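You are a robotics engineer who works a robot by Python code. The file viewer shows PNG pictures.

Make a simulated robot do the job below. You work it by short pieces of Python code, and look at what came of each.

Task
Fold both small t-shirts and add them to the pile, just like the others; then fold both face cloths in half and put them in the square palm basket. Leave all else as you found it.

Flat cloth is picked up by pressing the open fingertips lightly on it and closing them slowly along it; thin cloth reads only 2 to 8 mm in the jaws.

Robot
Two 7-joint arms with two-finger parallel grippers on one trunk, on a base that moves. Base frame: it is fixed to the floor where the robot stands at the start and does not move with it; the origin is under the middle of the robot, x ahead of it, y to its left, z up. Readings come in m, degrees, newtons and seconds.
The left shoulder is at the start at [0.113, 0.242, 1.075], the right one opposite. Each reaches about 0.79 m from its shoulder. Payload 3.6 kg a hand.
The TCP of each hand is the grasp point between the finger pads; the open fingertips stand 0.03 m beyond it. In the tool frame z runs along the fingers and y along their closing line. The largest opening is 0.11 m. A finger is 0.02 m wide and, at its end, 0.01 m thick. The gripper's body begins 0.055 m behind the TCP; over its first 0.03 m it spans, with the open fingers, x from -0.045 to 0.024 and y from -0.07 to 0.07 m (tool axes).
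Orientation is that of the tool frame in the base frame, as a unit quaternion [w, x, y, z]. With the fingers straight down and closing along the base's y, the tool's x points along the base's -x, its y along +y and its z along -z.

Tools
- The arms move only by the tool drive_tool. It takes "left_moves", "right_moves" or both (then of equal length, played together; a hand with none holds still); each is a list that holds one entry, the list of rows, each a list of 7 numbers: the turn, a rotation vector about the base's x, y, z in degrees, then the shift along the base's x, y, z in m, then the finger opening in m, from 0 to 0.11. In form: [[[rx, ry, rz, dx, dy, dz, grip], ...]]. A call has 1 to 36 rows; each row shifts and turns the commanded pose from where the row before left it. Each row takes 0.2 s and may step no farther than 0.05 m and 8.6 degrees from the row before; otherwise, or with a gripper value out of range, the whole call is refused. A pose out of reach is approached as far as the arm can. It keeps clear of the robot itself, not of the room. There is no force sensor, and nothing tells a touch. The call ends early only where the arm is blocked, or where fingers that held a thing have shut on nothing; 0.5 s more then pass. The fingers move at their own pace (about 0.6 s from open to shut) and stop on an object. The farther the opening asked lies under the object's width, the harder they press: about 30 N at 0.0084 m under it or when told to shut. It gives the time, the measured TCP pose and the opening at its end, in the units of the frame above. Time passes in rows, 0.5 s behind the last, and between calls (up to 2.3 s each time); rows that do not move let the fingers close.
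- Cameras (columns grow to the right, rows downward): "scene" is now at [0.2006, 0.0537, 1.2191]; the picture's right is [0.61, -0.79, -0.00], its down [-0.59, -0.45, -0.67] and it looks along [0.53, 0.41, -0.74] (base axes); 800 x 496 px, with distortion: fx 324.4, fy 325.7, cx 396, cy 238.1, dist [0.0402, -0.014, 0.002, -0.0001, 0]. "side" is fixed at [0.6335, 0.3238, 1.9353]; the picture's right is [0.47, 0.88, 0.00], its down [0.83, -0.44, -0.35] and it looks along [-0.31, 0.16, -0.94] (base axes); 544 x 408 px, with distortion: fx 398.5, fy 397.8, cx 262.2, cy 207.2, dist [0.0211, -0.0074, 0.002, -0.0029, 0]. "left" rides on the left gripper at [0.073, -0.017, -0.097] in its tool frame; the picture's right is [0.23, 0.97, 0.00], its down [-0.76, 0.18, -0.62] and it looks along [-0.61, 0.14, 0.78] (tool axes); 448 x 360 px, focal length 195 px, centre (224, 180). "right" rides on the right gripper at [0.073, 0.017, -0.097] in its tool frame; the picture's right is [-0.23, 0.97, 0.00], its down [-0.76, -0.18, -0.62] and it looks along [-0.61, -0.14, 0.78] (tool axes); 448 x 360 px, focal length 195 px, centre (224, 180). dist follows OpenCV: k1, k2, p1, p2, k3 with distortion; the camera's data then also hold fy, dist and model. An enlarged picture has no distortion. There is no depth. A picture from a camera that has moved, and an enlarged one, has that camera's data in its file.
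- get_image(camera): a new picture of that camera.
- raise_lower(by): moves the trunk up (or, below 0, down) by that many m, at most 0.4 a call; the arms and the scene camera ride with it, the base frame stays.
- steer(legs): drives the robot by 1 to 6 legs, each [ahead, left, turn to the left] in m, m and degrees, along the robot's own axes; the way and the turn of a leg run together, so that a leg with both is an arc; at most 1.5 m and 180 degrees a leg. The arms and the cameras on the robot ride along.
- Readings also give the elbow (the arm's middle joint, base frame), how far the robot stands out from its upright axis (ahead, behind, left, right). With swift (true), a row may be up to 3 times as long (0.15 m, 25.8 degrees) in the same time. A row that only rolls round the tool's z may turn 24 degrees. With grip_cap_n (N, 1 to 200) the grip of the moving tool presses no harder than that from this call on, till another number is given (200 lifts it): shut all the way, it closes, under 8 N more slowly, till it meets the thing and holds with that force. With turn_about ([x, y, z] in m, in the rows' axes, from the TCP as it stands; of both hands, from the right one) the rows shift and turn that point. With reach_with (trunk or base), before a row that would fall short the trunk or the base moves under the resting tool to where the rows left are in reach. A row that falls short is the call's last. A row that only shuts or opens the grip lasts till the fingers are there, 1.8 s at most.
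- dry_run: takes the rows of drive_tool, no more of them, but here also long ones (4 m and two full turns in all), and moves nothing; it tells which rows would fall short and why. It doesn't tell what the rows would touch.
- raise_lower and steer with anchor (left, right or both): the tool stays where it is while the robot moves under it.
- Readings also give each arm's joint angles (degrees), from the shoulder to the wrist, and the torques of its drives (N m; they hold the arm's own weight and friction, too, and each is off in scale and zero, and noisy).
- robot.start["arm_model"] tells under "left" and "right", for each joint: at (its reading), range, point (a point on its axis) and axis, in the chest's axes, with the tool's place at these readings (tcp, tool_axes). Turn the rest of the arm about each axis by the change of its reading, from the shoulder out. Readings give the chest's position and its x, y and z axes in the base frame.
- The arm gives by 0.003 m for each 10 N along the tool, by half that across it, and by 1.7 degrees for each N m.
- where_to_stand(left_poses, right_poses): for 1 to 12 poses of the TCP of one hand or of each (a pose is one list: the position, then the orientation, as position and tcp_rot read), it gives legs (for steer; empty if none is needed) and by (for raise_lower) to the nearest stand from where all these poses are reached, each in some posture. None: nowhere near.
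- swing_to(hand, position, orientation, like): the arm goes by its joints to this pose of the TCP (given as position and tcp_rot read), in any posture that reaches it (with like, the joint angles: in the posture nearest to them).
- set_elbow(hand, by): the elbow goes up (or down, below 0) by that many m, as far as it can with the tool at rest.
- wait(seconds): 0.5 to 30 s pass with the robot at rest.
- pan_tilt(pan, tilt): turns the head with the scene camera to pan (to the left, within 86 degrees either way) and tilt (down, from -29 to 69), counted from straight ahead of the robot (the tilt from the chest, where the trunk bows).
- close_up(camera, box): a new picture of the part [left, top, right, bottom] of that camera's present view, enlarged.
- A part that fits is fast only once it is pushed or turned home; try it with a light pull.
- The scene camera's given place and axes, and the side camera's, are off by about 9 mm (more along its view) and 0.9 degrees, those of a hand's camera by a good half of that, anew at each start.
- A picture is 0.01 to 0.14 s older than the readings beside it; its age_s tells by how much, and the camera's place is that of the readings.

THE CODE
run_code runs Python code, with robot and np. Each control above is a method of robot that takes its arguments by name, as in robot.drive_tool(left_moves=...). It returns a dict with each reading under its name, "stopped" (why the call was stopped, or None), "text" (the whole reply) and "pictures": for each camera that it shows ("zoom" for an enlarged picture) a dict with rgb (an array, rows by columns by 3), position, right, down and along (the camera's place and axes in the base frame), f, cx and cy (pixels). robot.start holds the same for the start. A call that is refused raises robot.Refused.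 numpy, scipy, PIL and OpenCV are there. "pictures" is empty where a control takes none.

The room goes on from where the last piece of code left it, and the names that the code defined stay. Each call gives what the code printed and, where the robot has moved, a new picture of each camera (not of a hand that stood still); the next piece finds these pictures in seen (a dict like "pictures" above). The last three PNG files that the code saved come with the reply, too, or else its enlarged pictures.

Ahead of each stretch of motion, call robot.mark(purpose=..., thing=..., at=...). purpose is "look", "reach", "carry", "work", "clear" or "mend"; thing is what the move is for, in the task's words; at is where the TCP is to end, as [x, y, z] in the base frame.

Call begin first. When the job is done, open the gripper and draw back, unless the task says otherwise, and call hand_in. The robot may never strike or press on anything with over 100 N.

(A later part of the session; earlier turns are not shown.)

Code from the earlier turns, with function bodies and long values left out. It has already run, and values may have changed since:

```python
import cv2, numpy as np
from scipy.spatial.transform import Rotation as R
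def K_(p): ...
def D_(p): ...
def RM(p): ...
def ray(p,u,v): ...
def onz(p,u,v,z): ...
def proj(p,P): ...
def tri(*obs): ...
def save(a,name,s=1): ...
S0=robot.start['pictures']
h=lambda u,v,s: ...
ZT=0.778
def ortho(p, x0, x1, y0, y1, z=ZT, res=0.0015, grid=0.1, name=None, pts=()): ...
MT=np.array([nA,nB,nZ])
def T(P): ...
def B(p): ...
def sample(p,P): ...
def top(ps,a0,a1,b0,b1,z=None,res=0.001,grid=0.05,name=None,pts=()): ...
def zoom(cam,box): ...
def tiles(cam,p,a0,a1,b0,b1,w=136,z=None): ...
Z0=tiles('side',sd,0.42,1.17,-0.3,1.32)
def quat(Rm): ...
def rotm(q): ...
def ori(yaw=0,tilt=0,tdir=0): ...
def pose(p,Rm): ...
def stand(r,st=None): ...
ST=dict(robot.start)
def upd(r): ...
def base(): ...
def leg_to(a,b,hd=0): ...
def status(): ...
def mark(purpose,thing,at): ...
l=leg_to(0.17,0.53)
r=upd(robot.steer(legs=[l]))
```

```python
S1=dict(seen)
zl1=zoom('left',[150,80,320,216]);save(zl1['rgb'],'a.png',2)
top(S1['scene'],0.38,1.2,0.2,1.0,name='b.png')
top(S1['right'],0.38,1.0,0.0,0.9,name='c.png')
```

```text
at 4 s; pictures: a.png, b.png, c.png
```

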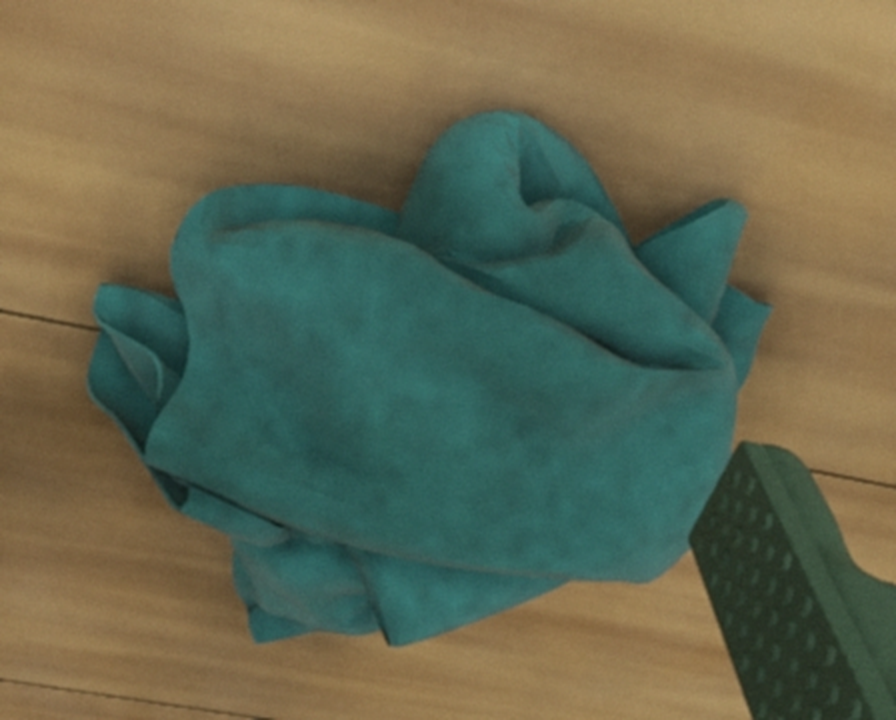

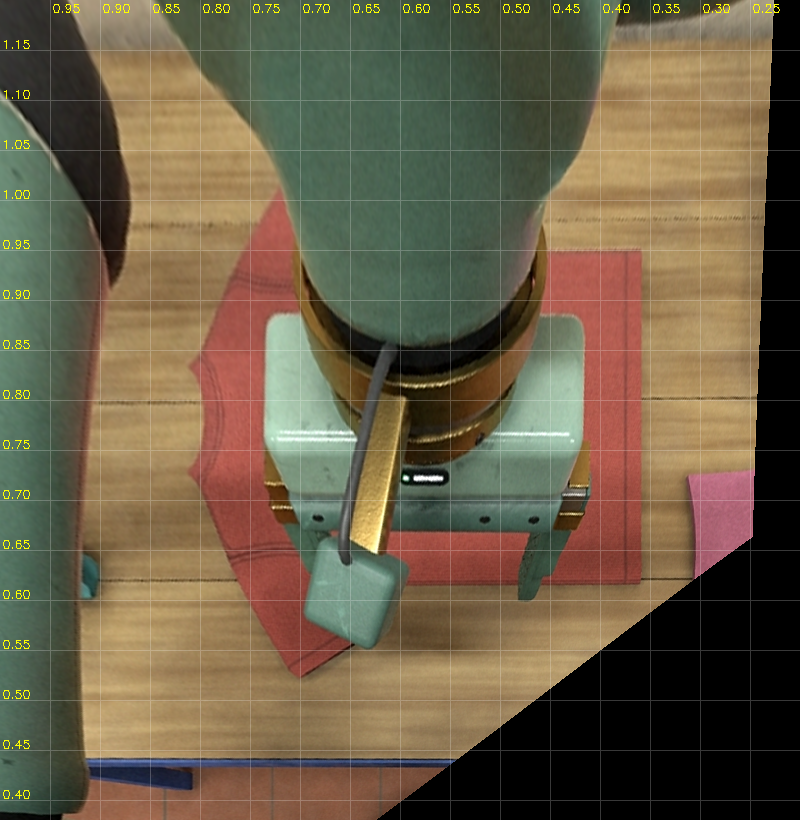

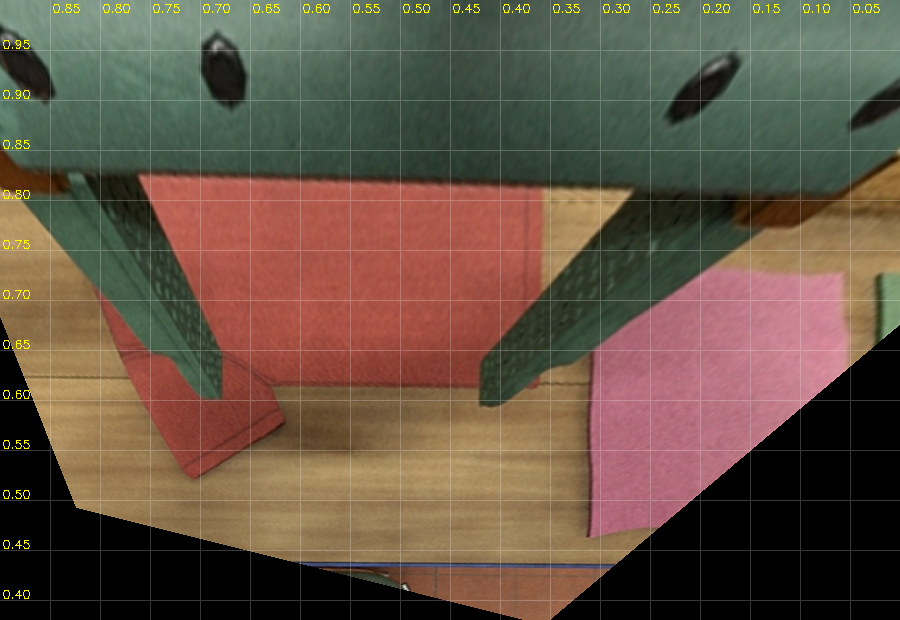

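```python
z=zoom('side',[150,120,350,270]);save(z['rgb'],'a.png',1.5)
z=zoom('scene',[360,160,520,290]);save(z['rgb'],'b.png',1)
z=zoom('scene',[0,0,220,136]);save(z['rgb'],'c.png',1)
```

```text
at 4 s; pictures: a.png, b.png, c.png
```

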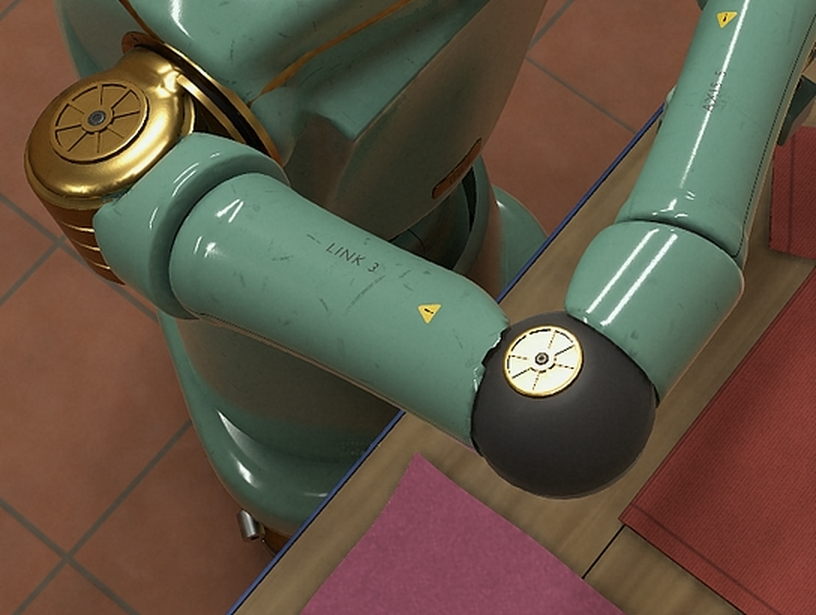

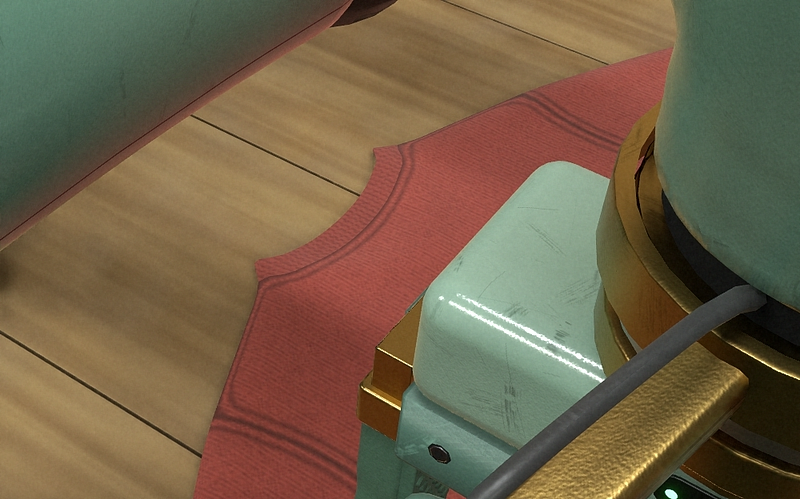

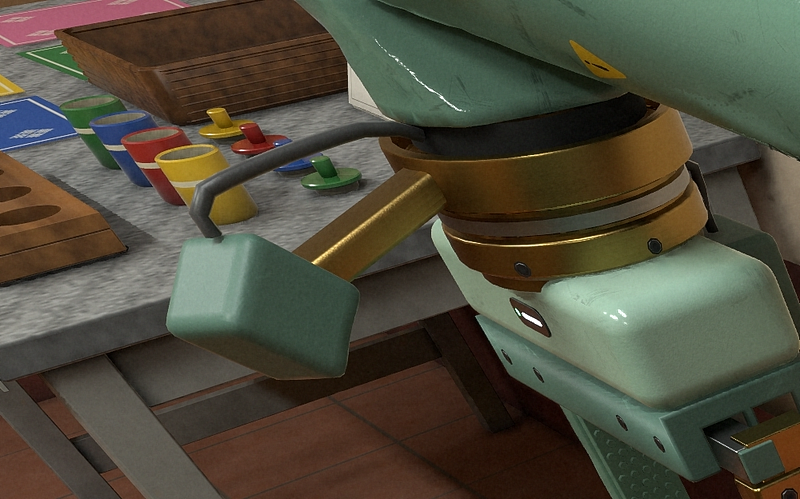

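```python
from scipy.spatial.transform import Slerp
from scipy.interpolate import PchipInterpolator
from scipy.optimize import least_squares
AM=robot.start['arm_model']
def fk(hnd,q,st=None):
    st=st or ST; m=AM[hnd]; Rm=np.eye(3); t=np.zeros(3); pts=[]
    for i in range(7):
        ax=np.array(m['axis'][i]);ax=ax/np.linalg.norm(ax);pt=np.array(m['point'][i]); pts.append(Rm@pt+t)
        Ri=R.from_rotvec(ax*np.radians(q[i]-m['at'][i])).as_matrix()
        t=Rm@(pt-Ri@pt)+t; Rm=Rm@Ri
    C=np.array(st['chest axes']).T; c=np.array(st['chest position'])
    return C@(Rm@np.array(m['tcp'])+t)+c, C@Rm@np.array(m['tool_axes']).T, [C@p+c for p in pts]
def jac(hnd):
    q=np.array(ST[hnd+'_joint angles']);p0=fk(hnd,q)[0]
    return np.array([(fk(hnd,q+np.eye(7)[i]*0.1)[0]-p0)/np.radians(0.1) for i in range(7)]).T
def cur(hnd):
    Rm=rotm(ST[hnd+'_tcp_rot']); return T(np.array(ST[hnd+'_position'])+0.03*Rm[:,2]),Rm
def tcp_of(tip,Rm): return B(tip)-0.03*Rm[:,2]
def ik(hnd,tip,Rm,q0,st=None,w=0.002):
    P=tcp_of(tip,Rm); rg=np.array(AM[hnd]['range'])
    def f(q):
        p,Rr,_=fk(hnd,q,st); return np.r_[(p-P)*100,R.from_matrix(Rr@Rm.T).as_rotvec()*20,(q-q0)*w]
    s=least_squares(f,np.clip(q0,rg[:,0]+2.1,rg[:,1]-2.1),bounds=(rg[:,0]+2,rg[:,1]-2))
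    return s.x,np.linalg.norm(s.fun[:6])
CMD={}
def sync(h=None):
    for hnd in ([h] if h else ('left','right')):
        p,Rm=cur(hnd); CMD[hnd]=[p,Rm,CMD[hnd][2] if hnd in CMD else 0.11]
sync()
def rows_of(hnd,seq):
    p,Rm,g=CMD[hnd]; out=[]
    for p2,R2,g2 in seq:
        out.append([float(x) for x in np.r_[np.degrees(R.from_matrix(R2@Rm.T).as_rotvec()),tcp_of(p2,R2)-tcp_of(p,Rm),np.clip(g2,0,0.11)]]); p,Rm=p2,R2
    return out
def curve(hnd,wps,ts=None):
    """wps: (tip,R or None,grip or None); gives f(s), s in 0..1"""
    P=[CMD[hnd][0]];Rs=[CMD[hnd][1]];G=[CMD[hnd][2]]
    for w in wps:
        P.append(np.array(w[0],float) if w[0] is not None else P[-1]);Rs.append(w[1] if len(w)>1 and w[1] is not None else Rs[-1]);G.append(w[2] if len(w)>2 and w[2] is not None else G[-1])
    if ts is None:
        d=[max(np.linalg.norm(P[i+1]-P[i])/0.05,np.degrees(R.from_matrix(Rs[i+1]@Rs[i].T).magnitude())/8.6,0.3) for i in range(len(P)-1)]
        ts=np.cumsum(d)
    t=np.r_[0,ts]/ts[-1]
    fp=PchipInterpolator(t,np.array(P));fr=Slerp(t,R.from_matrix(np.array(Rs)))
    return lambda s:(fp(s),fr(np.clip(s,0,1)).as_matrix(),float(np.interp(s,t,G)))
def ease(u,k=0.25):
    v=1/(1-k)
    return v*u*u/(2*k) if u<k else (1-v*(1-u)**2/(2*k) if u>1-k else v*(u-k/2))
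def plan(fs,step=0.045,rot=8.3,nmin=1,k=0.2):
    for n in range(nmin,200):
        seqs={h:[f(ease((i+1)/n,k)) for i in range(n)] for h,f in fs.items()}
        ok=True
        for h in seqs:
            rw=np.array(rows_of(h,seqs[h]))
            if np.linalg.norm(rw[:,3:6],axis=1).max()>step or np.linalg.norm(rw[:,:3],axis=1).max()>rot: ok=False
        if ok: return seqs
def dry(seqs):
    n=len(next(iter(seqs.values()))); idx=list(range(n)) if n<=36 else sorted(set(np.linspace(0,n-1,36).round().astype(int)))
    r=robot.dry_run(**{h+'_moves':[rows_of(h,[s[i] for i in idx])] for h,s in seqs.items()}); print(n,'rows:',r['text']); return r
def play(seqs,**kw):
    n=len(next(iter(seqs.values())))
    for i in range(0,n,36):
        part={h:s[i:i+36] for h,s in seqs.items()}
        r=upd(robot.drive_tool(**{h+'_moves':[rows_of(h,s)] for h,s in part.items()},**kw))
        for h,s in part.items(): CMD[h]=list(s[-1])
        if r['stopped']:
            print(r['text']); sync(); break
    for h in seqs: print(h,'cmd',np.array(CMD[h][0]).round(4),'is',cur(h)[0].round(4),'gap',ST[h+'_finger_gap'],'tau',ST[h+'_joint torques'][:4])
    return r
def mk(L=None,Rr=None,ts=None,**kw):
    fs={}
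    if L: fs['left']=curve('left',L,ts)
    if Rr: fs['right']=curve('right',Rr,ts)
    return plan(fs,**kw)
def sim(seqs):
    for h,s in seqs.items():
        q=np.array(ST[h+'_joint angles'],float)
        for i,(p,Rm,g) in enumerate(s):
            q,e=ik(h,p,Rm,q)
            if i%4==3 or i==len(s)-1 or e>0.3: print(h,i,q.round(0),round(e,2),'elbow',T(fk(h,q)[2][3]).round(2))
print(fk('left',ST['left_joint angles'])[0],ST['left_position'])
for yl,yr in((-90,90),(90,-90)):
    sq=mk(L=[([0.545,0.80,0.92],ori(yl*.6),0.06),([0.545,0.69,0.82],ori(yl),0.04)],Rr=[([0.6,0.43,0.89],ori(yr*.6),0.06),([0.63,0.378,0.82],ori(yr),0.04)])
    dry(sq);sim(sq)
```

```text
[0.0817 1.0986 0.9889] [0.0824, 1.099, 0.9886]
14 rows: left hand would fall short: row 5, 6, 7, 8, 9, 10, 11, 12, 13, 14 (row 5: joint 2, 6 at its end (1 is at the shoulder); short by 0.018 m and 5.0 degrees; another posture of the arm reaches the last pose; with reach_with the robot looks for a place from which the rows are in reach)
right hand would fall short: row 9, 10, 11, 12, 13 (row 9: joint 7 at its end (1 is at the shoulder); short by 0.014 m and 6.0 degrees; another posture of the arm reaches the last pose; with reach_with the robot looks for a place from which the rows are in reach)
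left 3 [ 94. -21.  58. 132.   6. 162. -24.] 0.39 elbow [0.59 0.66 1.03]
left 4 [ 96. -21.  60. 132.   5. 162. -32.] 3.0 elbow [0.59 0.66 1.04]
left 5 [ 97. -21.  63. 133.   5. 162. -42.] 5.51 elbow [0.59 0.66 1.05]
left 6 [ 99. -21.  67. 134.   5. 162. -51.] 7.9 elbow [0.59 0.66 1.06]
left 7 [101. -21.  72. 137.   5. 162. -62.] 10.11 elbow [0.59 0.67 1.06]
left 8 [103. -21.  77. 141.   6. 162. -74.] 12.15 elbow [0.59 0.67 1.07]
left 9 [104. -21.  85. 142.  10. 162. -83.] 14.04 elbow [0.59 0.67 1.07]
left 10 [158. -21. 145. 142.  57.  62.  -2.] 8.07 elbow [0.49 0.66 1.3 ]
left 11 [152. -21. 145. 142.  64.  66. -16.] 9.64 elbow [0.51 0.66 1.28]
left 12 [148. -21. 145. 142.  67.  69. -25.] 10.61 elbow [0.53 0.66 1.26]
left 13 [147. -21. 145. 142.  69.  70. -28.] 10.93 elbow [0.53 0.66 1.25]
right 3 [ 124.   15.  -93.  117. -104.  100. -131.] 0.0 elbow [0.58 0.22 1.17]
right 7 [ 137.   23. -117.  120.  -91.   77. -170.] 0.09 elbow [0.54 0.17 1.22]
right 8 [ 143.   21. -126.  124.  -90.   66. -170.] 1.85 elbow [0.53 0.18 1.24]
right 9 [ 148.   17. -135.  127.  -90.   53. -170.] 3.22 elbow [0.52 0.2  1.27]
right 10 [ 152.   11. -145.  129.  -90.   38. -170.] 4.1 elbow [0.51 0.23 1.28]
right 11 [ 148.   12. -145.  129. -100.   39. -170.] 4.71 elbow [0.53 0.22 1.27]
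right 12 [ 146.   13. -145.  130. -106.   41. -170.] 5.14 elbow [0.53 0.21 1.26]
right 13 [ 145.   13. -145.  130. -108.   41. -170.] 5.29 elbow [0.54 0.21 1.25]
14 rows: left hand would fall short: row 5, 6, 7, 8, 9, 10, 11, 12, 13, 14 (row 5: joint 2, 6 at its end (1 is at the shoulder); short by 0.017 m and 5.0 degrees; another posture of the arm reaches the last pose; with reach_with the robot looks for a place from which the rows are in reach)
left 3 [ 94. -21.  58. 132.   6. 162.  18.] 0.29 elbow [0.59 0.66 1.03]
left 4 [ 96. -21.  60. 132.   5. 162.  25.] 2.88 elbow [0.59 0.66 1.04]
left 5 [ 97. -21.  63. 133.   5. 162.  32.] 5.38 elbow [0.59 0.66 1.05]
left 6 [ 99. -21.  67. 134.   5. 162.  39.] 7.77 elbow [0.59 0.66 1.06]
left 7 [101. -21.  71. 137.   5. 162.  44.] 10.0 elbow [0.59 0.67 1.06]
left 8 [103. -21.  77. 141.   6. 162.  48.] 12.05 elbow [0.59 0.67 1.07]
left 9 [104. -21.  84. 142.   9. 162.  55.] 13.96 elbow [0.59 0.67 1.07]
left 10 [159. -21. 145. 142.  57.  62. 153.] 8.02 elbow [0.49 0.66 1.3 ]
left 11 [152. -21. 145. 142.  64.  66. 152.] 9.62 elbow [0.51 0.66 1.28]
left 12 [148. -21. 145. 142.  67.  69. 152.] 10.61 elbow [0.53 0.66 1.26]
left 13 [147. -21. 145. 142.  69.  70. 152.] 10.94 elbow [0.53 0.66 1.25]
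right 3 [ 121.   15.  -91.  117. -108.  104.  -90.] 0.0 elbow [0.58 0.22 1.16]
right 7 [ 116.   29.  -95.  120. -114.  104.  -70.] 0.0 elbow [0.57 0.14 1.13]
right 11 [ 108.   37.  -97.  118. -122.  101.  -46.] 0.0 elbow [0.55 0.11 1.08]
right 13 [ 106.   37.  -97.  118. -124.  101.  -42.] 0.0 elbow [0.55 0.1  1.07]
at 4 s; pictures: scene, side
```

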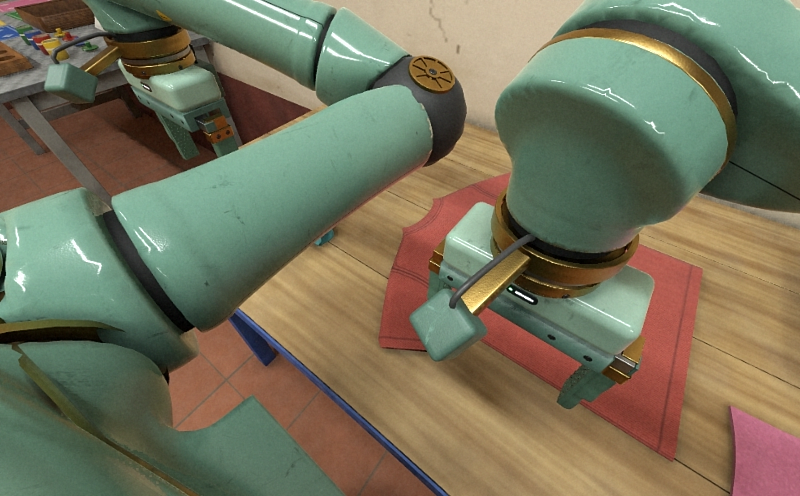

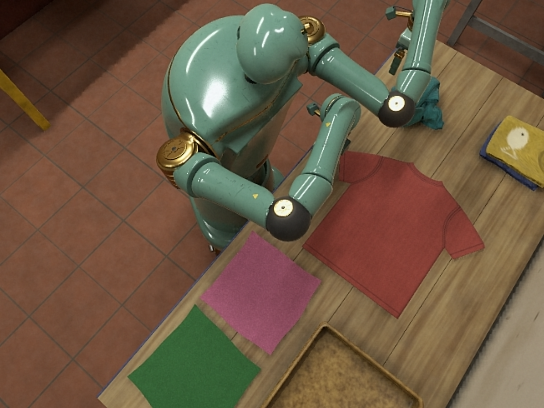

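```python
rng=np.random.default_rng(0)
def sols(hnd,tip,Rm,n=40,st=None):
    rg=np.array(AM[hnd]['range']);out=[]
    for i in range(n):
        q0=rng.uniform(rg[:,0]+5,rg[:,1]-5); q,e=ik(hnd,tip,Rm,q0,st,w=1e-5)
        if e<0.1: out.append((q,T(fk(hnd,q,st)[2][3])))
    return out
for hnd,tip,yaw in(('left',[0.545,0.69,0.80],0),('right',[0.63,0.378,0.80],0)):
    so=sols(hnd,tip,ori(yaw),60)
    so.sort(key=lambda s:(np.sign(s[0][5]),s[1][2]))
    print(hnd)
    for q,e in so[::2]: print(q.round(0),e.round(2))
```

```text
left
[  57.   42.  -51.  139.  136. -157.  149.] [0.48 0.95 0.9 ]
[  62.   45.  -56.  139.  129. -146.  141.] [0.48 0.96 0.92]
[  79.   50.  -75.  139.  118. -123.  129.] [0.5  0.97 0.98]
[  94.   51.  -91.  139.  113. -108.  124.] [0.51 0.98 1.03]
[ 103.   51. -100.  139.  110. -100.  121.] [0.52 0.98 1.06]
[ 106.   50. -104.  139.  110.  -97.  120.] [0.52 0.97 1.07]
[ 134.   39. -135.  139.  104.  -66.  112.] [0.53 0.93 1.18]
[-42. 145.  40. 139. 103. -60. 110.] [0.53 0.92 1.2 ]
[-42. 145.  40. 139. 103. -60. 110.] [0.53 0.92 1.2 ]
[  78.   50.  -74.  139. -148.  124. -137.] [0.5  0.97 0.98]
[ 134.   38. -135.  139. -112.   66. -104.] [0.53 0.93 1.18]
[ -42.  145.   40.  139. -109.   60. -102.] [0.53 0.92 1.2 ]
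[ 139.   34. -141.  139. -108.   58. -101.] [0.53 0.91 1.21]
right
[  66.   29.  -55.  117.  129. -154.  135.] [0.52 0.14 0.91]
[  80.   35.  -71.  117.  119. -128.  121.] [0.53 0.11 0.97]
[  86.   37.  -78.  117.  117. -120.  118.] [0.54 0.1  0.99]
[103.  37. -98. 117. 115. -99. 110.] [0.55 0.1  1.06]
[ 133.   24. -134.  117.  118.  -60.   94.] [0.55 0.16 1.19]
[  81.   36.  -73.  117. -151.  126. -149.] [0.53 0.11 0.97]
[ 115.   35. -112.  117. -115.   85. -125.] [0.55 0.11 1.11]
[ 123.   31. -122.  117. -106.   74. -121.] [0.56 0.13 1.15]
[ 136.   22. -138.  117.  -90.   56. -118.] [0.55 0.17 1.21]
at 4 s; pictures: none, as the robot has not moved
```

```python
def swing(hnd,tip,Rm,like):
    q,e=ik(hnd,tip,Rm,np.array(like,float)); print('like',q.round(0),e)
    r=upd(robot.swing_to(hand=hnd,position=[float(x) for x in tcp_of(tip,Rm)],orientation=quat(Rm),like=[float(x) for x in q])); sync(hnd); return r
mark('reach','red t-shirt, near hem corner',[0.63,0.378,0.93])
swing('right',[0.63,0.378,0.90],ori(90),[110,35,-98,117,115,-105,20])
mark('reach','red t-shirt, near sleeve',[0.545,0.69,0.95])
swing('left',[0.545,0.69,0.92],ori(-90),[112,48,-100,139,110,-105,30])
status()
```

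```text
like [ 117.   37.  -95.  117.  133. -106.   22.] 0.0002979720463467373
like [ 125.   51.  -96.  139.  139. -106.   31.] 0.0005089145686068967
Traceback (most recent call last):
  File "code14", line 8, in <module>
    swing('left',[0.545,0.69,0.92],ori(-90),[112,48,-100,139,110,-105,30])
    ~~~~~^^^^^^^^^^^^^^^^^^^^^^^^^^^^^^^^^^^^^^^^^^^^^^^^^^^^^^^^^^^^^^^^^
  File "code14", line 4, in swing
    r=upd(robot.swing_to(hand=hnd,position=[float(x) for x in tcp_of(tip,Rm)],orientation=quat(Rm),like=[float(x) for x in q])); sync(hnd); return r
          ~~~~~~~~~~~~~~^^^^^^^^^^^^^^^^^^^^^^^^^^^^^^^^^^^^^^^^^^^^^^^^^^^^^^^^^^^^^^^^^^^^^^^^^^^^^^^^^^^^^^^^^^^^^^^^^^^^^^
Refused: it found no way there; nothing moved
at 9 s; pictures: scene, right, side
```

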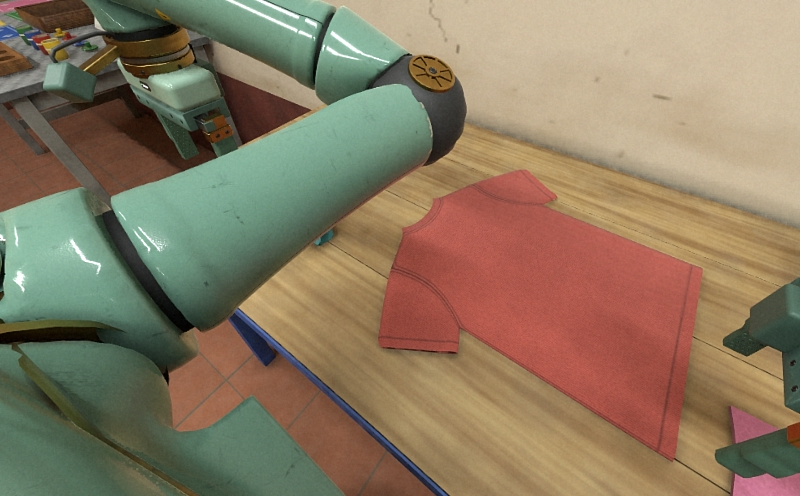

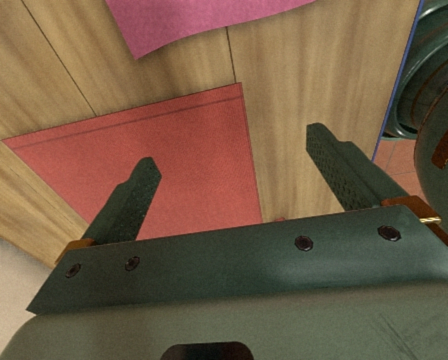

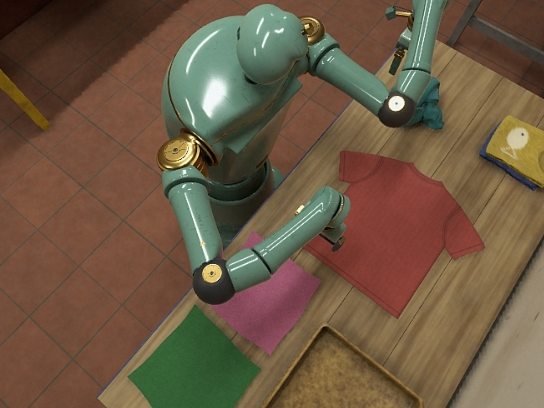

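```python
def jpath(hnd,q0,q1,st=None):
    ps=[];el=[]
    for s in np.linspace(0,1,25):
        p,Rm,pts=fk(hnd,q0+(q1-q0)*s,st); ps.append(T(p)); el.append(T(pts[3]))
    ps=np.array(ps);d=ps[-1]-ps[0]
    u=np.clip((ps-ps[0])@d/(d@d+1e-9),0,1); dev=np.linalg.norm(ps-(ps[0]+u[:,None]*d),axis=1).max()
    return dev,min(ps[0,2],ps[-1,2])-ps[:,2].min(),np.array(el)[:,2].min(),ps
q0=np.array(ST['left_joint angles'],float); res=[]
for tip in([0.545,0.69,0.92],[0.6,0.72,0.95],[0.65,0.75,0.95],[0.7,0.8,0.95],[0.6,0.8,1.0],[0.7,0.8,1.05],[0.6,0.9,0.95],[0.72,0.9,0.95]):
    for like in([85,48,-75,130,120,-125,35],[112,48,-100,139,110,-105,30],[140,35,-135,130,110,-70,20],[95,48,-80,130,-140,120,-40],[134,38,-125,130,-112,70,-20]):
        yaw=-90 if like[5]<0 else 90
        q,e=ik('left',tip,ori(yaw),np.array(like,float))
        if e<0.1:
            dev,sink,ez,_=jpath('left',q0,q); res.append((round(dev,2),round(sink,2),round(ez,2),tip,q.round(0)))
for x in sorted(res,key=lambda x:x[0]): print(x)
status()
```

```text
(np.float64(0.29), np.float64(0.0), np.float64(1.07), [0.545, 0.69, 0.92], array([ 102.,   49.,  -71.,  139., -124.,  128.,  -45.]))
(np.float64(0.32), np.float64(0.0), np.float64(1.08), [0.6, 0.72, 0.95], array([ 109.,   53.,  -74.,  127., -124.,  130.,  -61.]))
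(np.float64(0.32), np.float64(0.0), np.float64(1.08), [0.6, 0.8, 1.0], array([ 119.,   65.,  -77.,  122., -124.,  139.,  -82.]))
(np.float64(0.35), np.float64(0.0), np.float64(1.08), [0.65, 0.75, 0.95], array([ 111.,   54.,  -78.,  116., -126.,  129.,  -73.]))
(np.float64(0.35), np.float64(0.0), np.float64(1.08), [0.6, 0.9, 0.95], array([ 110.,   82.,  -76.,  120., -130.,  134.,  -99.]))
(np.float64(0.36), np.float64(0.0), np.float64(1.08), [0.545, 0.69, 0.92], array([ 147.,   47., -119.,  139.,  -94.,   86.,  -33.]))
(np.float64(0.38), np.float64(0.0), np.float64(1.08), [0.7, 0.8, 0.95], array([ 113.,   56.,  -83.,  103., -128.,  128.,  -87.]))
(np.float64(0.38), np.float64(0.0), np.float64(1.08), [0.7, 0.8, 1.05], array([ 130.,   51.,  -89.,   94., -126.,  140.,  -98.]))
(np.float64(0.39), np.float64(0.0), np.float64(1.08), [0.6, 0.72, 0.95], array([ 150.,   49., -122.,  127.,  -93.,   93.,  -50.]))
(np.float64(0.39), np.float64(0.0), np.float64(1.08), [0.6, 0.8, 1.0], array([ 163.,   61., -129.,  122.,  -96.,  108.,  -72.]))
(np.float64(0.4), np.float64(0.0), np.float64(1.08), [0.72, 0.9, 0.95], array([ 115.,   63.,  -86.,   92., -131.,  128., -106.]))
(np.float64(0.41), np.float64(0.0), np.float64(1.08), [0.6, 0.9, 0.95], array([ 164.,   79., -136.,  120., -115.,  118.,  -91.]))
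(np.float64(0.43), np.float64(0.0), np.float64(1.08), [0.65, 0.75, 0.95], array([ 149.,   49., -126.,  116.,  -94.,   94.,  -62.]))
(np.float64(0.45), np.float64(0.0), np.float64(1.08), [0.7, 0.8, 1.05], array([ 157.,   45., -128.,   94.,  -92.,  111.,  -88.]))
(np.float64(0.46), np.float64(0.0), np.float64(1.08), [0.7, 0.8, 0.95], array([ 147.,   50., -129.,  103.,  -95.,   96.,  -76.]))
(np.float64(0.47), np.float64(0.0), np.float64(1.08), [0.72, 0.9, 0.95], array([ 150.,   56., -136.,   92.,  -98.,  100.,  -95.]))
(np.float64(0.56), np.float64(0.0), np.float64(1.08), [0.545, 0.69, 0.92], array([ 105.,   50.,  -74.,  139.,  146., -125.,   44.]))
(np.float64(0.57), np.float64(0.0), np.float64(1.08), [0.6, 0.72, 0.95], array([ 108.,   53.,  -73.,  127.,  151., -131.,   34.]))
(np.float64(0.57), np.float64(0.0), np.float64(1.08), [0.6, 0.8, 1.0], array([ 123.,   66.,  -81.,  122.,  162., -137.,   23.]))
(np.float64(0.57), np.float64(0.0), np.float64(1.08), [0.6, 0.9, 0.95], array([  97.,   81.,  -62.,  120.,  152., -138.,    4.]))
(np.float64(0.58), np.float64(0.0), np.float64(1.08), [0.545, 0.69, 0.92], array([ 125.,   51.,  -96.,  139.,  139., -106.,   31.]))
(np.float64(0.58), np.float64(0.0), np.float64(1.08), [0.65, 0.75, 0.95], array([ 106.,   53.,  -72.,  116.,  149., -135.,   25.]))
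(np.float64(0.58), np.float64(0.0), np.float64(1.07), [0.72, 0.9, 0.95], array([  99.,   61.,  -63.,   92.,  145., -144.,   -2.]))
(np.float64(0.59), np.float64(0.0), np.float64(1.08), [0.7, 0.8, 0.95], array([ 103.,   54.,  -69.,  103.,  147., -140.,   14.]))
(np.float64(0.59), np.float64(0.0), np.float64(1.08), [0.6, 0.8, 1.0], array([ 136.,   66.,  -96.,  122.,  158., -128.,   14.]))
(np.float64(0.6), np.float64(0.0), np.float64(1.08), [0.545, 0.69, 0.92], array([ 154.,   43., -127.,  139.,  136.,  -78.,   12.]))
(np.float64(0.6), np.float64(0.0), np.float64(1.08), [0.6, 0.72, 0.95], array([ 127.,   54.,  -95.,  127.,  145., -113.,   21.]))
(np.float64(0.6), np.float64(0.0), np.float64(1.08), [0.7, 0.8, 1.05], array([ 131.,   51.,  -89.,   94.,  162., -140.,   11.]))
(np.float64(0.61), np.float64(0.0), np.float64(1.08), [0.7, 0.8, 1.05], array([ 136.,   51.,  -97.,   94.,  160., -134.,    5.]))
(np.float64(0.61), np.float64(0.0), np.float64(1.08), [0.6, 0.9, 0.95], array([ 125.,   82.,  -92.,  120.,  148., -130.,   -3.]))
(np.float64(0.62), np.float64(0.0), np.float64(1.08), [0.65, 0.75, 0.95], array([ 124.,   55.,  -94.,  116.,  144., -117.,   12.]))
(np.float64(0.63), np.float64(0.0), np.float64(1.08), [0.6, 0.72, 0.95], array([ 155.,   47., -128.,  127.,  143.,  -88.,    1.]))
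(np.float64(0.63), np.float64(0.0), np.float64(1.08), [0.7, 0.8, 0.95], array([ 121.,   56.,  -93.,  103.,  142., -121.,    0.]))
(np.float64(0.63), np.float64(0.0), np.float64(1.08), [0.6, 0.8, 1.0], array([ 167.,   59., -134.,  122.,  153., -105.,   -5.]))
(np.float64(0.64), np.float64(0.0), np.float64(1.08), [0.72, 0.9, 0.95], array([ 118.,   63.,  -91.,   92.,  141., -126.,  -15.]))
(np.float64(0.65), np.float64(0.0), np.float64(1.08), [0.7, 0.8, 1.05], array([ 156.,   46., -127.,   94.,  160., -112.,  -15.]))
(np.float64(0.66), np.float64(0.0), np.float64(1.08), [0.65, 0.75, 0.95], array([ 151.,   48., -129.,  116.,  143.,  -92.,   -7.]))
(np.float64(0.67), np.float64(0.0), np.float64(1.08), [0.6, 0.9, 0.95], array([ 163.,   79., -135.,  120.,  145., -119.,  -11.]))
(np.float64(0.68), np.float64(0.0), np.float64(1.08), [0.7, 0.8, 0.95], array([ 147.,   50., -129.,  103.,  143.,  -97.,  -17.]))
(np.float64(0.7), np.float64(0.0), np.float64(1.08), [0.72, 0.9, 0.95], array([ 146.,   58., -130.,   92.,  143., -104.,  -31.]))
t 8.7 base [ 0.1765  0.5131 -0.7   ] chest [0.2719 0.5141 1.0789]
left tcp [0.5138 0.9745 0.9889] tip [0.5137 0.9745 0.9589] z [-0. -0. -1.] y [ 0.01  1.   -0.  ] gap 0.11
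   q [103.8, -10.6, 66.9, 125.5, 22.6, 140.7, 9.1] tau [12.68, 0.59, -4.71, -1.33, 0.13, 0.09, -0.01] elbow [0.606 0.719 1.078]
right tcp [0.6305 0.3774 0.9298] tip [0.6304 0.3774 0.8998] z [-0.  0. -1.] y [-1. -0.  0.] gap 0.11
   q [118.0, 37.5, -96.0, 117.5, 133.2, -105.2, 21.3] tau [17.94, -1.38, 5.73, -0.76, -0.01, -0.03, -0.04] elbow [0.543 0.101 1.13 ]
at 9 s; pictures: none, as the robot has not moved
```

```python
mark('reach','red t-shirt, near sleeve',[0.545,0.69,0.95])
try:
    swing('left',[0.545,0.69,0.92],ori(90),[100,49,-71,139,-124,128,-45])
except robot.Refused as e: print(e)
status()
```

```text
like [ 102.   49.  -71.  139. -125.  129.  -45.] 2.6574029282805232e-05
t 13.9 base [ 0.1765  0.5131 -0.7   ] chest [0.2715 0.5142 1.0799]
left tcp [0.5449 0.6902 0.9496] tip [0.5447 0.6901 0.9196] z [-0.01 -0.   -1.  ] y [-1.   -0.    0.01] gap 0.11
   q [102.4, 49.5, -71.5, 138.7, -123.9, 127.7, -44.5] tau [11.6, 0.78, 6.03, -0.66, 0.12, 0.13, 0.01] elbow [0.522 0.972 1.074]
right tcp [0.6305 0.3779 0.9295] tip [0.6305 0.378  0.8995] z [-0.  0. -1.] y [-1. -0.  0.] gap 0.11
   q [117.7, 37.4, -96.1, 117.3, 132.9, -105.1, 21.2] tau [17.86, -0.74, 5.65, -0.42, -0.01, -0.04, 0.0] elbow [0.544 0.101 1.131]
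at 14 s; pictures: scene, left, side
```

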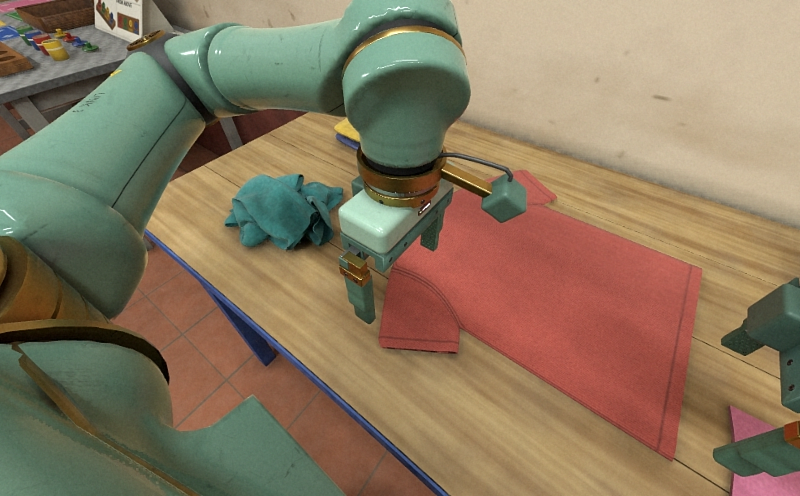

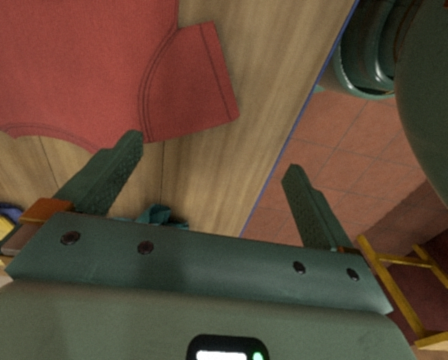

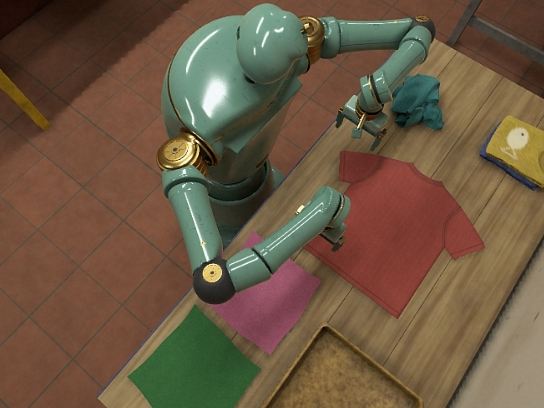

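```python
S2={c:robot.get_image(camera=c)['pictures'][c] for c in('left','right','scene','side')}
top(S2['left'],0.45,0.85,0.5,0.9,name='a.png',res=0.0005);
top(S2['right'],0.45,1.0,0.2,0.7,name='b.png',res=0.0006);
zh1=zoom('scene',[205,155,365,270]);save(zh1['rgb'],'c.png',1.3)
for n,obs in dict(tip=[(S2['left'],239.5,118),(S2['scene'],379,346.5),(S1['right'],332.5,60.5)],cuff=[(S2['left'],213,20.5),(S2['scene'],458,352),(S1['right'],264,120.5)],hem=[(S2['right'],242,81.5),(S2['scene'],673,460),(S0['left'],270.5,155)]).items():
    X,e=tri(*obs);print(n,T(X),e,[T(onz(*o,ZT)) for o in obs])
```

```text
tip [0.5183 0.7034 0.792 ] [0.0048, 0.005, 0.0003] [array([0.516 , 0.7135, 0.778 ]), array([0.5216, 0.7026, 0.778 ]), array([0.522 , 0.7096, 0.778 ])]
cuff [0.5733 0.6135 0.7922] [0.0037, 0.0052, 0.0015] [array([0.5731, 0.6171, 0.778 ]), array([0.5813, 0.6099, 0.778 ]), array([0.5791, 0.6165, 0.778 ])]
hem [0.6089 0.3607 0.7854] [0.0038, 0.006, 0.0025] [array([0.605 , 0.3609, 0.778 ]), array([0.6188, 0.3594, 0.778 ]), array([0.6113, 0.3602, 0.778 ])]
at 14 s; pictures: a.png, b.png, c.png
```

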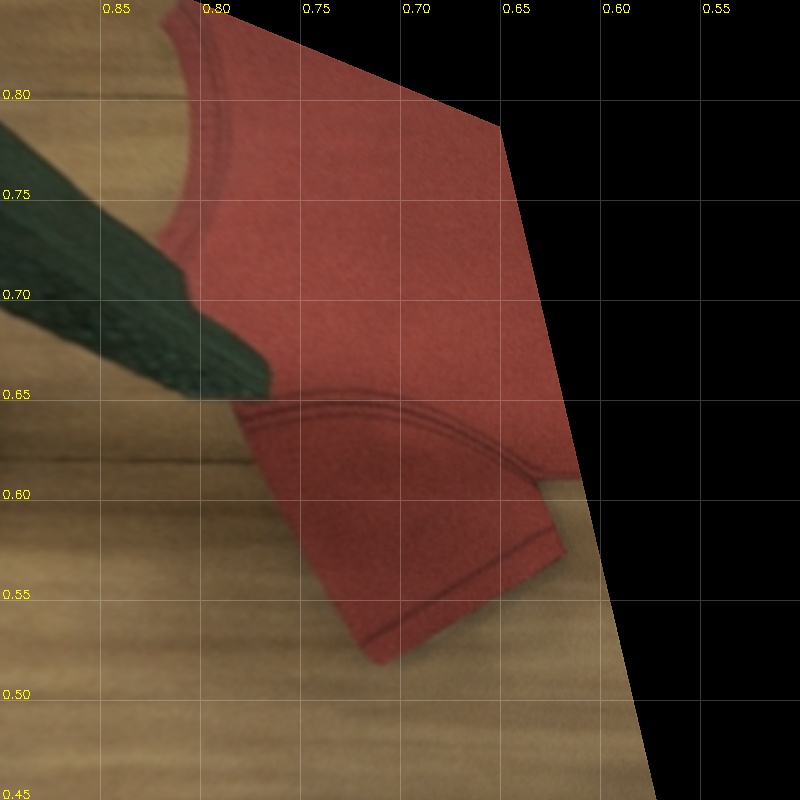

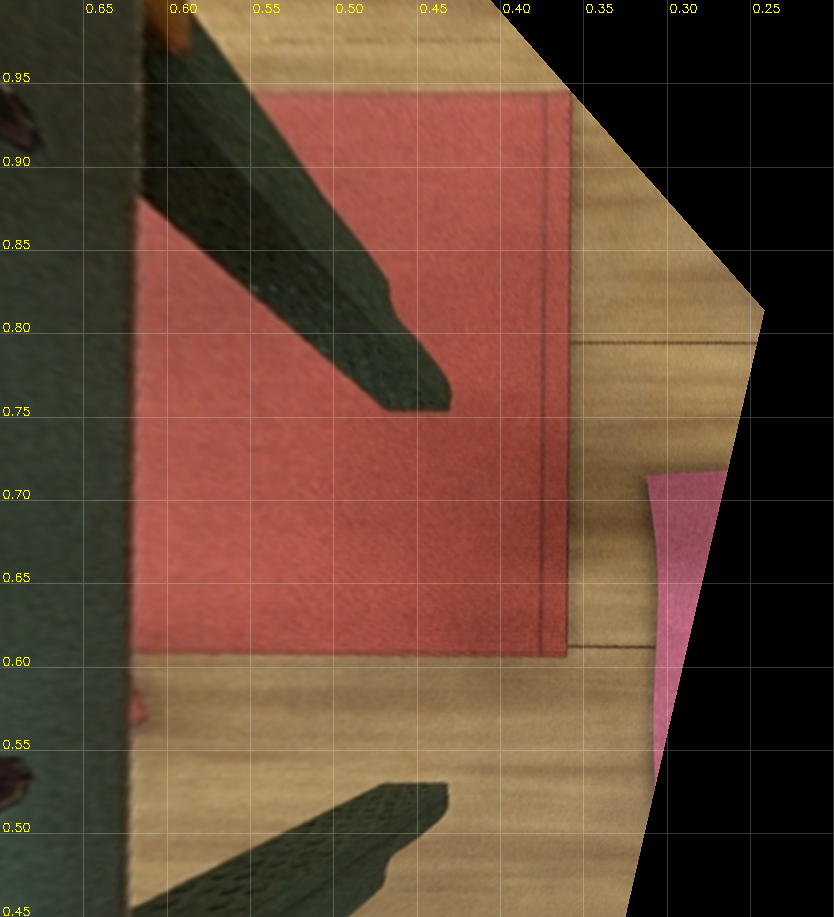

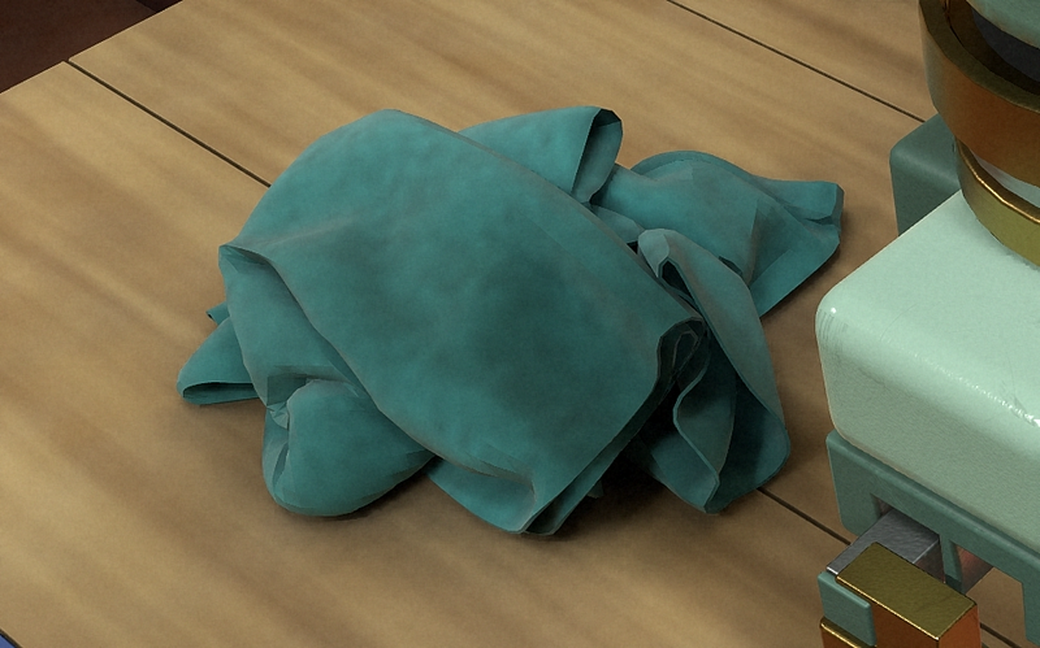

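```python
mark('reach','red t-shirt, near sleeve and hem corner',[0.548,0.698,0.81])
sq=mk(L=[([0.548,0.698,0.798],ori(90),0.04)],Rr=[([0.629,0.376,0.798],ori(90),0.034)],step=0.03)
play(sq);status()
S3={c:robot.get_image(camera=c)['pictures'][c] for c in('left','right')}
save(zoom('left',[130,50,330,210])['rgb'],'a.png',2);save(zoom('right',[130,50,330,210])['rgb'],'b.png',2)
```

```text
left cmd [0.548 0.698 0.798] is [0.5477 0.698  0.7982] gap 0.04 tau [10.54, 1.75, 6.11, 1.56]
right cmd [0.629 0.376 0.798] is [0.6284 0.3768 0.7976] gap 0.034 tau [16.92, -0.02, 5.74, 0.22]
t 15.4 base [ 0.1765  0.5131 -0.7   ] chest [0.2714 0.5141 1.0799]
left tcp [0.5476 0.6978 0.8282] tip [0.5477 0.698  0.7982] z [ 0.01  0.01 -1.  ] y [-1.   -0.   -0.01] gap 0.04
   q [87.1, 52.6, -84.2, 139.2, -141.3, 113.6, -40.8] tau [10.54, 1.75, 6.11, 1.56, 0.04, 0.01, 0.02] elbow [0.501 0.983 1.013]
right tcp [0.6284 0.3769 0.8276] tip [0.6284 0.3768 0.7976] z [ 0. -0. -1.] y [-1. -0. -0.] gap 0.034
   q [103.8, 37.1, -99.6, 117.4, 114.1, -97.8, 19.8] tau [16.92, -0.02, 5.74, 0.22, -0.06, -0.01, 0.0] elbow [0.55  0.102 1.065]
at 15 s; pictures: scene, right, left, side, a.png, b.png
```

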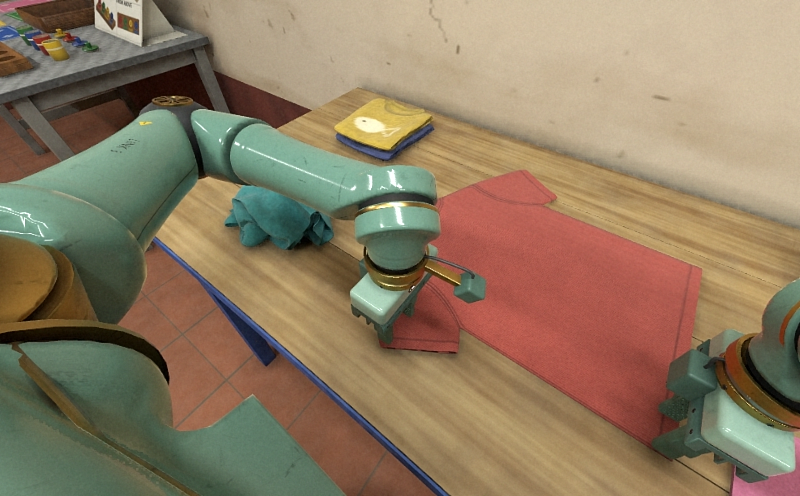

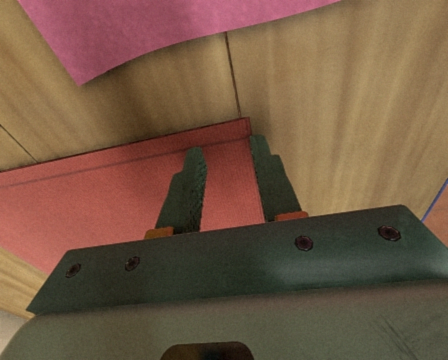

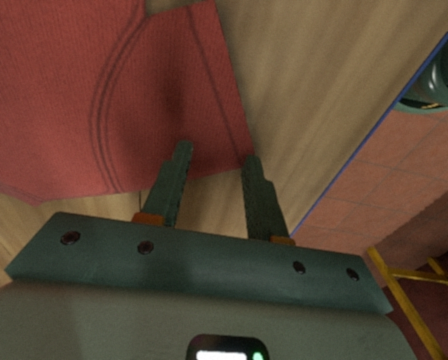

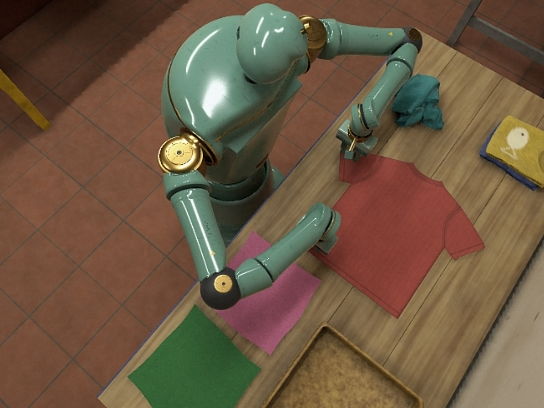

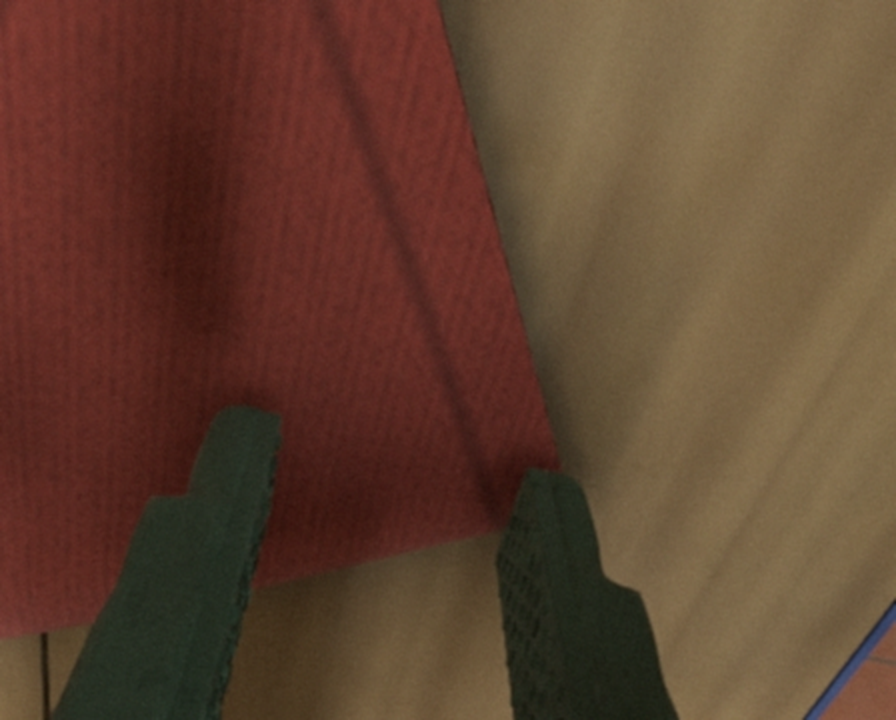

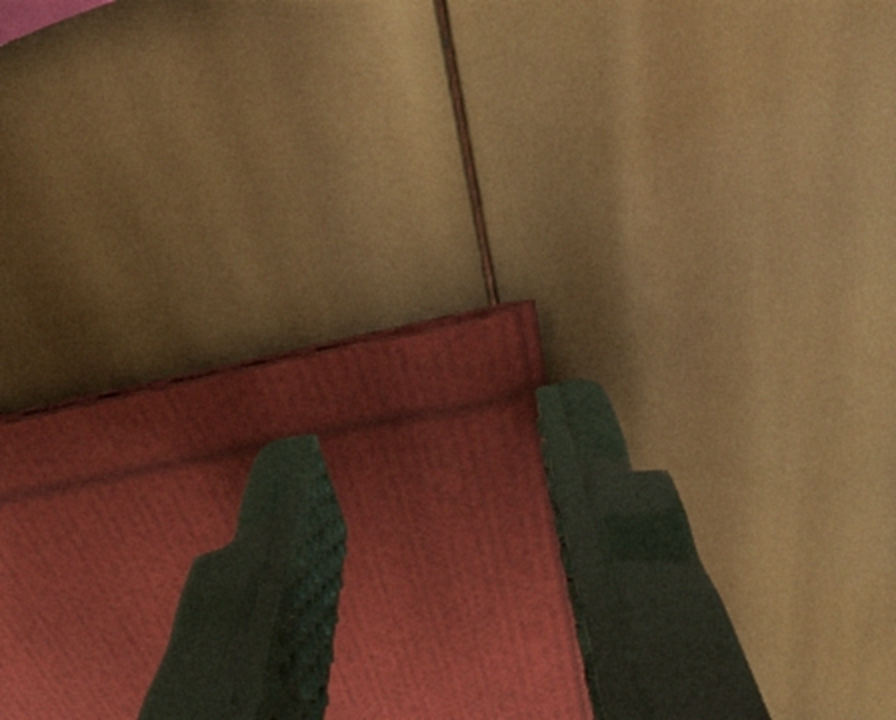

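```python
zp=zoom('scene',[320,85,450,170]);save(zp['rgb'],'a.png',1.3)
za=zoom('left',[130,50,330,210]);zb=zoom('right',[130,50,330,210])
print(za['rgb'].shape,za['f'],za['cx'],za['cy'])
# same-camera triangulation
X,e=tri((S2['right'],242,81.5),(zb,*h(535,300,2)));print('hem corner',T(X),e)
X,e=tri((S2['right'],236,83),(zb,*h(496,304,2)));print('plank line at hem',T(X),e)
X,e=tri((S2['right'],135.5,59),(S3['right'],82,85.5));print('pink corner',T(X),e)
X,e=tri((S2['left'],213,20.5),(S3['left'],215,-1));print('cuff',T(X),e)
X,e=tri((S2['left'],179,28),(S3['left'],148,15));print('armpit',T(X),e)
# where the fingertips should be in the pictures
for hnd,z in(('left',za),('right',zb)):
    Rm=rotm(ST[hnd+'_tcp_rot']);P=np.array(ST[hnd+'_position']);g=ST[hnd+'_finger_gap']
    pts=[P+Rm@np.array([x,s*g/2,0.03]) for s in(-1,1) for x in(0.01,-0.01)]
    print(hnd,(proj(z,pts)*2+.5).round(0).tolist())
top(zp,0.8,1.17,0.9,1.3,z=0.81,name='b.png',res=0.0005);
top(Z0,0.8,1.17,0.9,1.3,z=0.81,name='c.png',res=0.0005);
```

```text
(360, 448, 3) 436.5 210.6 292.0
hem corner [0.6055 0.3591 0.7863] [0.0002, 0.0002]
plank line at hem [0.612  0.3602 0.7814] [0.0001, 0.0001]
pink corner [0.7131 0.3135 0.7805] [0.0007, 0.0007]
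cuff [0.572  0.617  0.7894] [0.0007, 0.0007]
armpit [0.6071 0.6315 0.7832] [0.0, 0.0]
left [[312.0, 372.0], [295.0, 478.0], [553.0, 424.0], [517.0, 522.0]]
right [[306.0, 426.0], [341.0, 525.0], [513.0, 382.0], [533.0, 487.0]]
at 15 s; pictures: a.png, b.png, c.png
```

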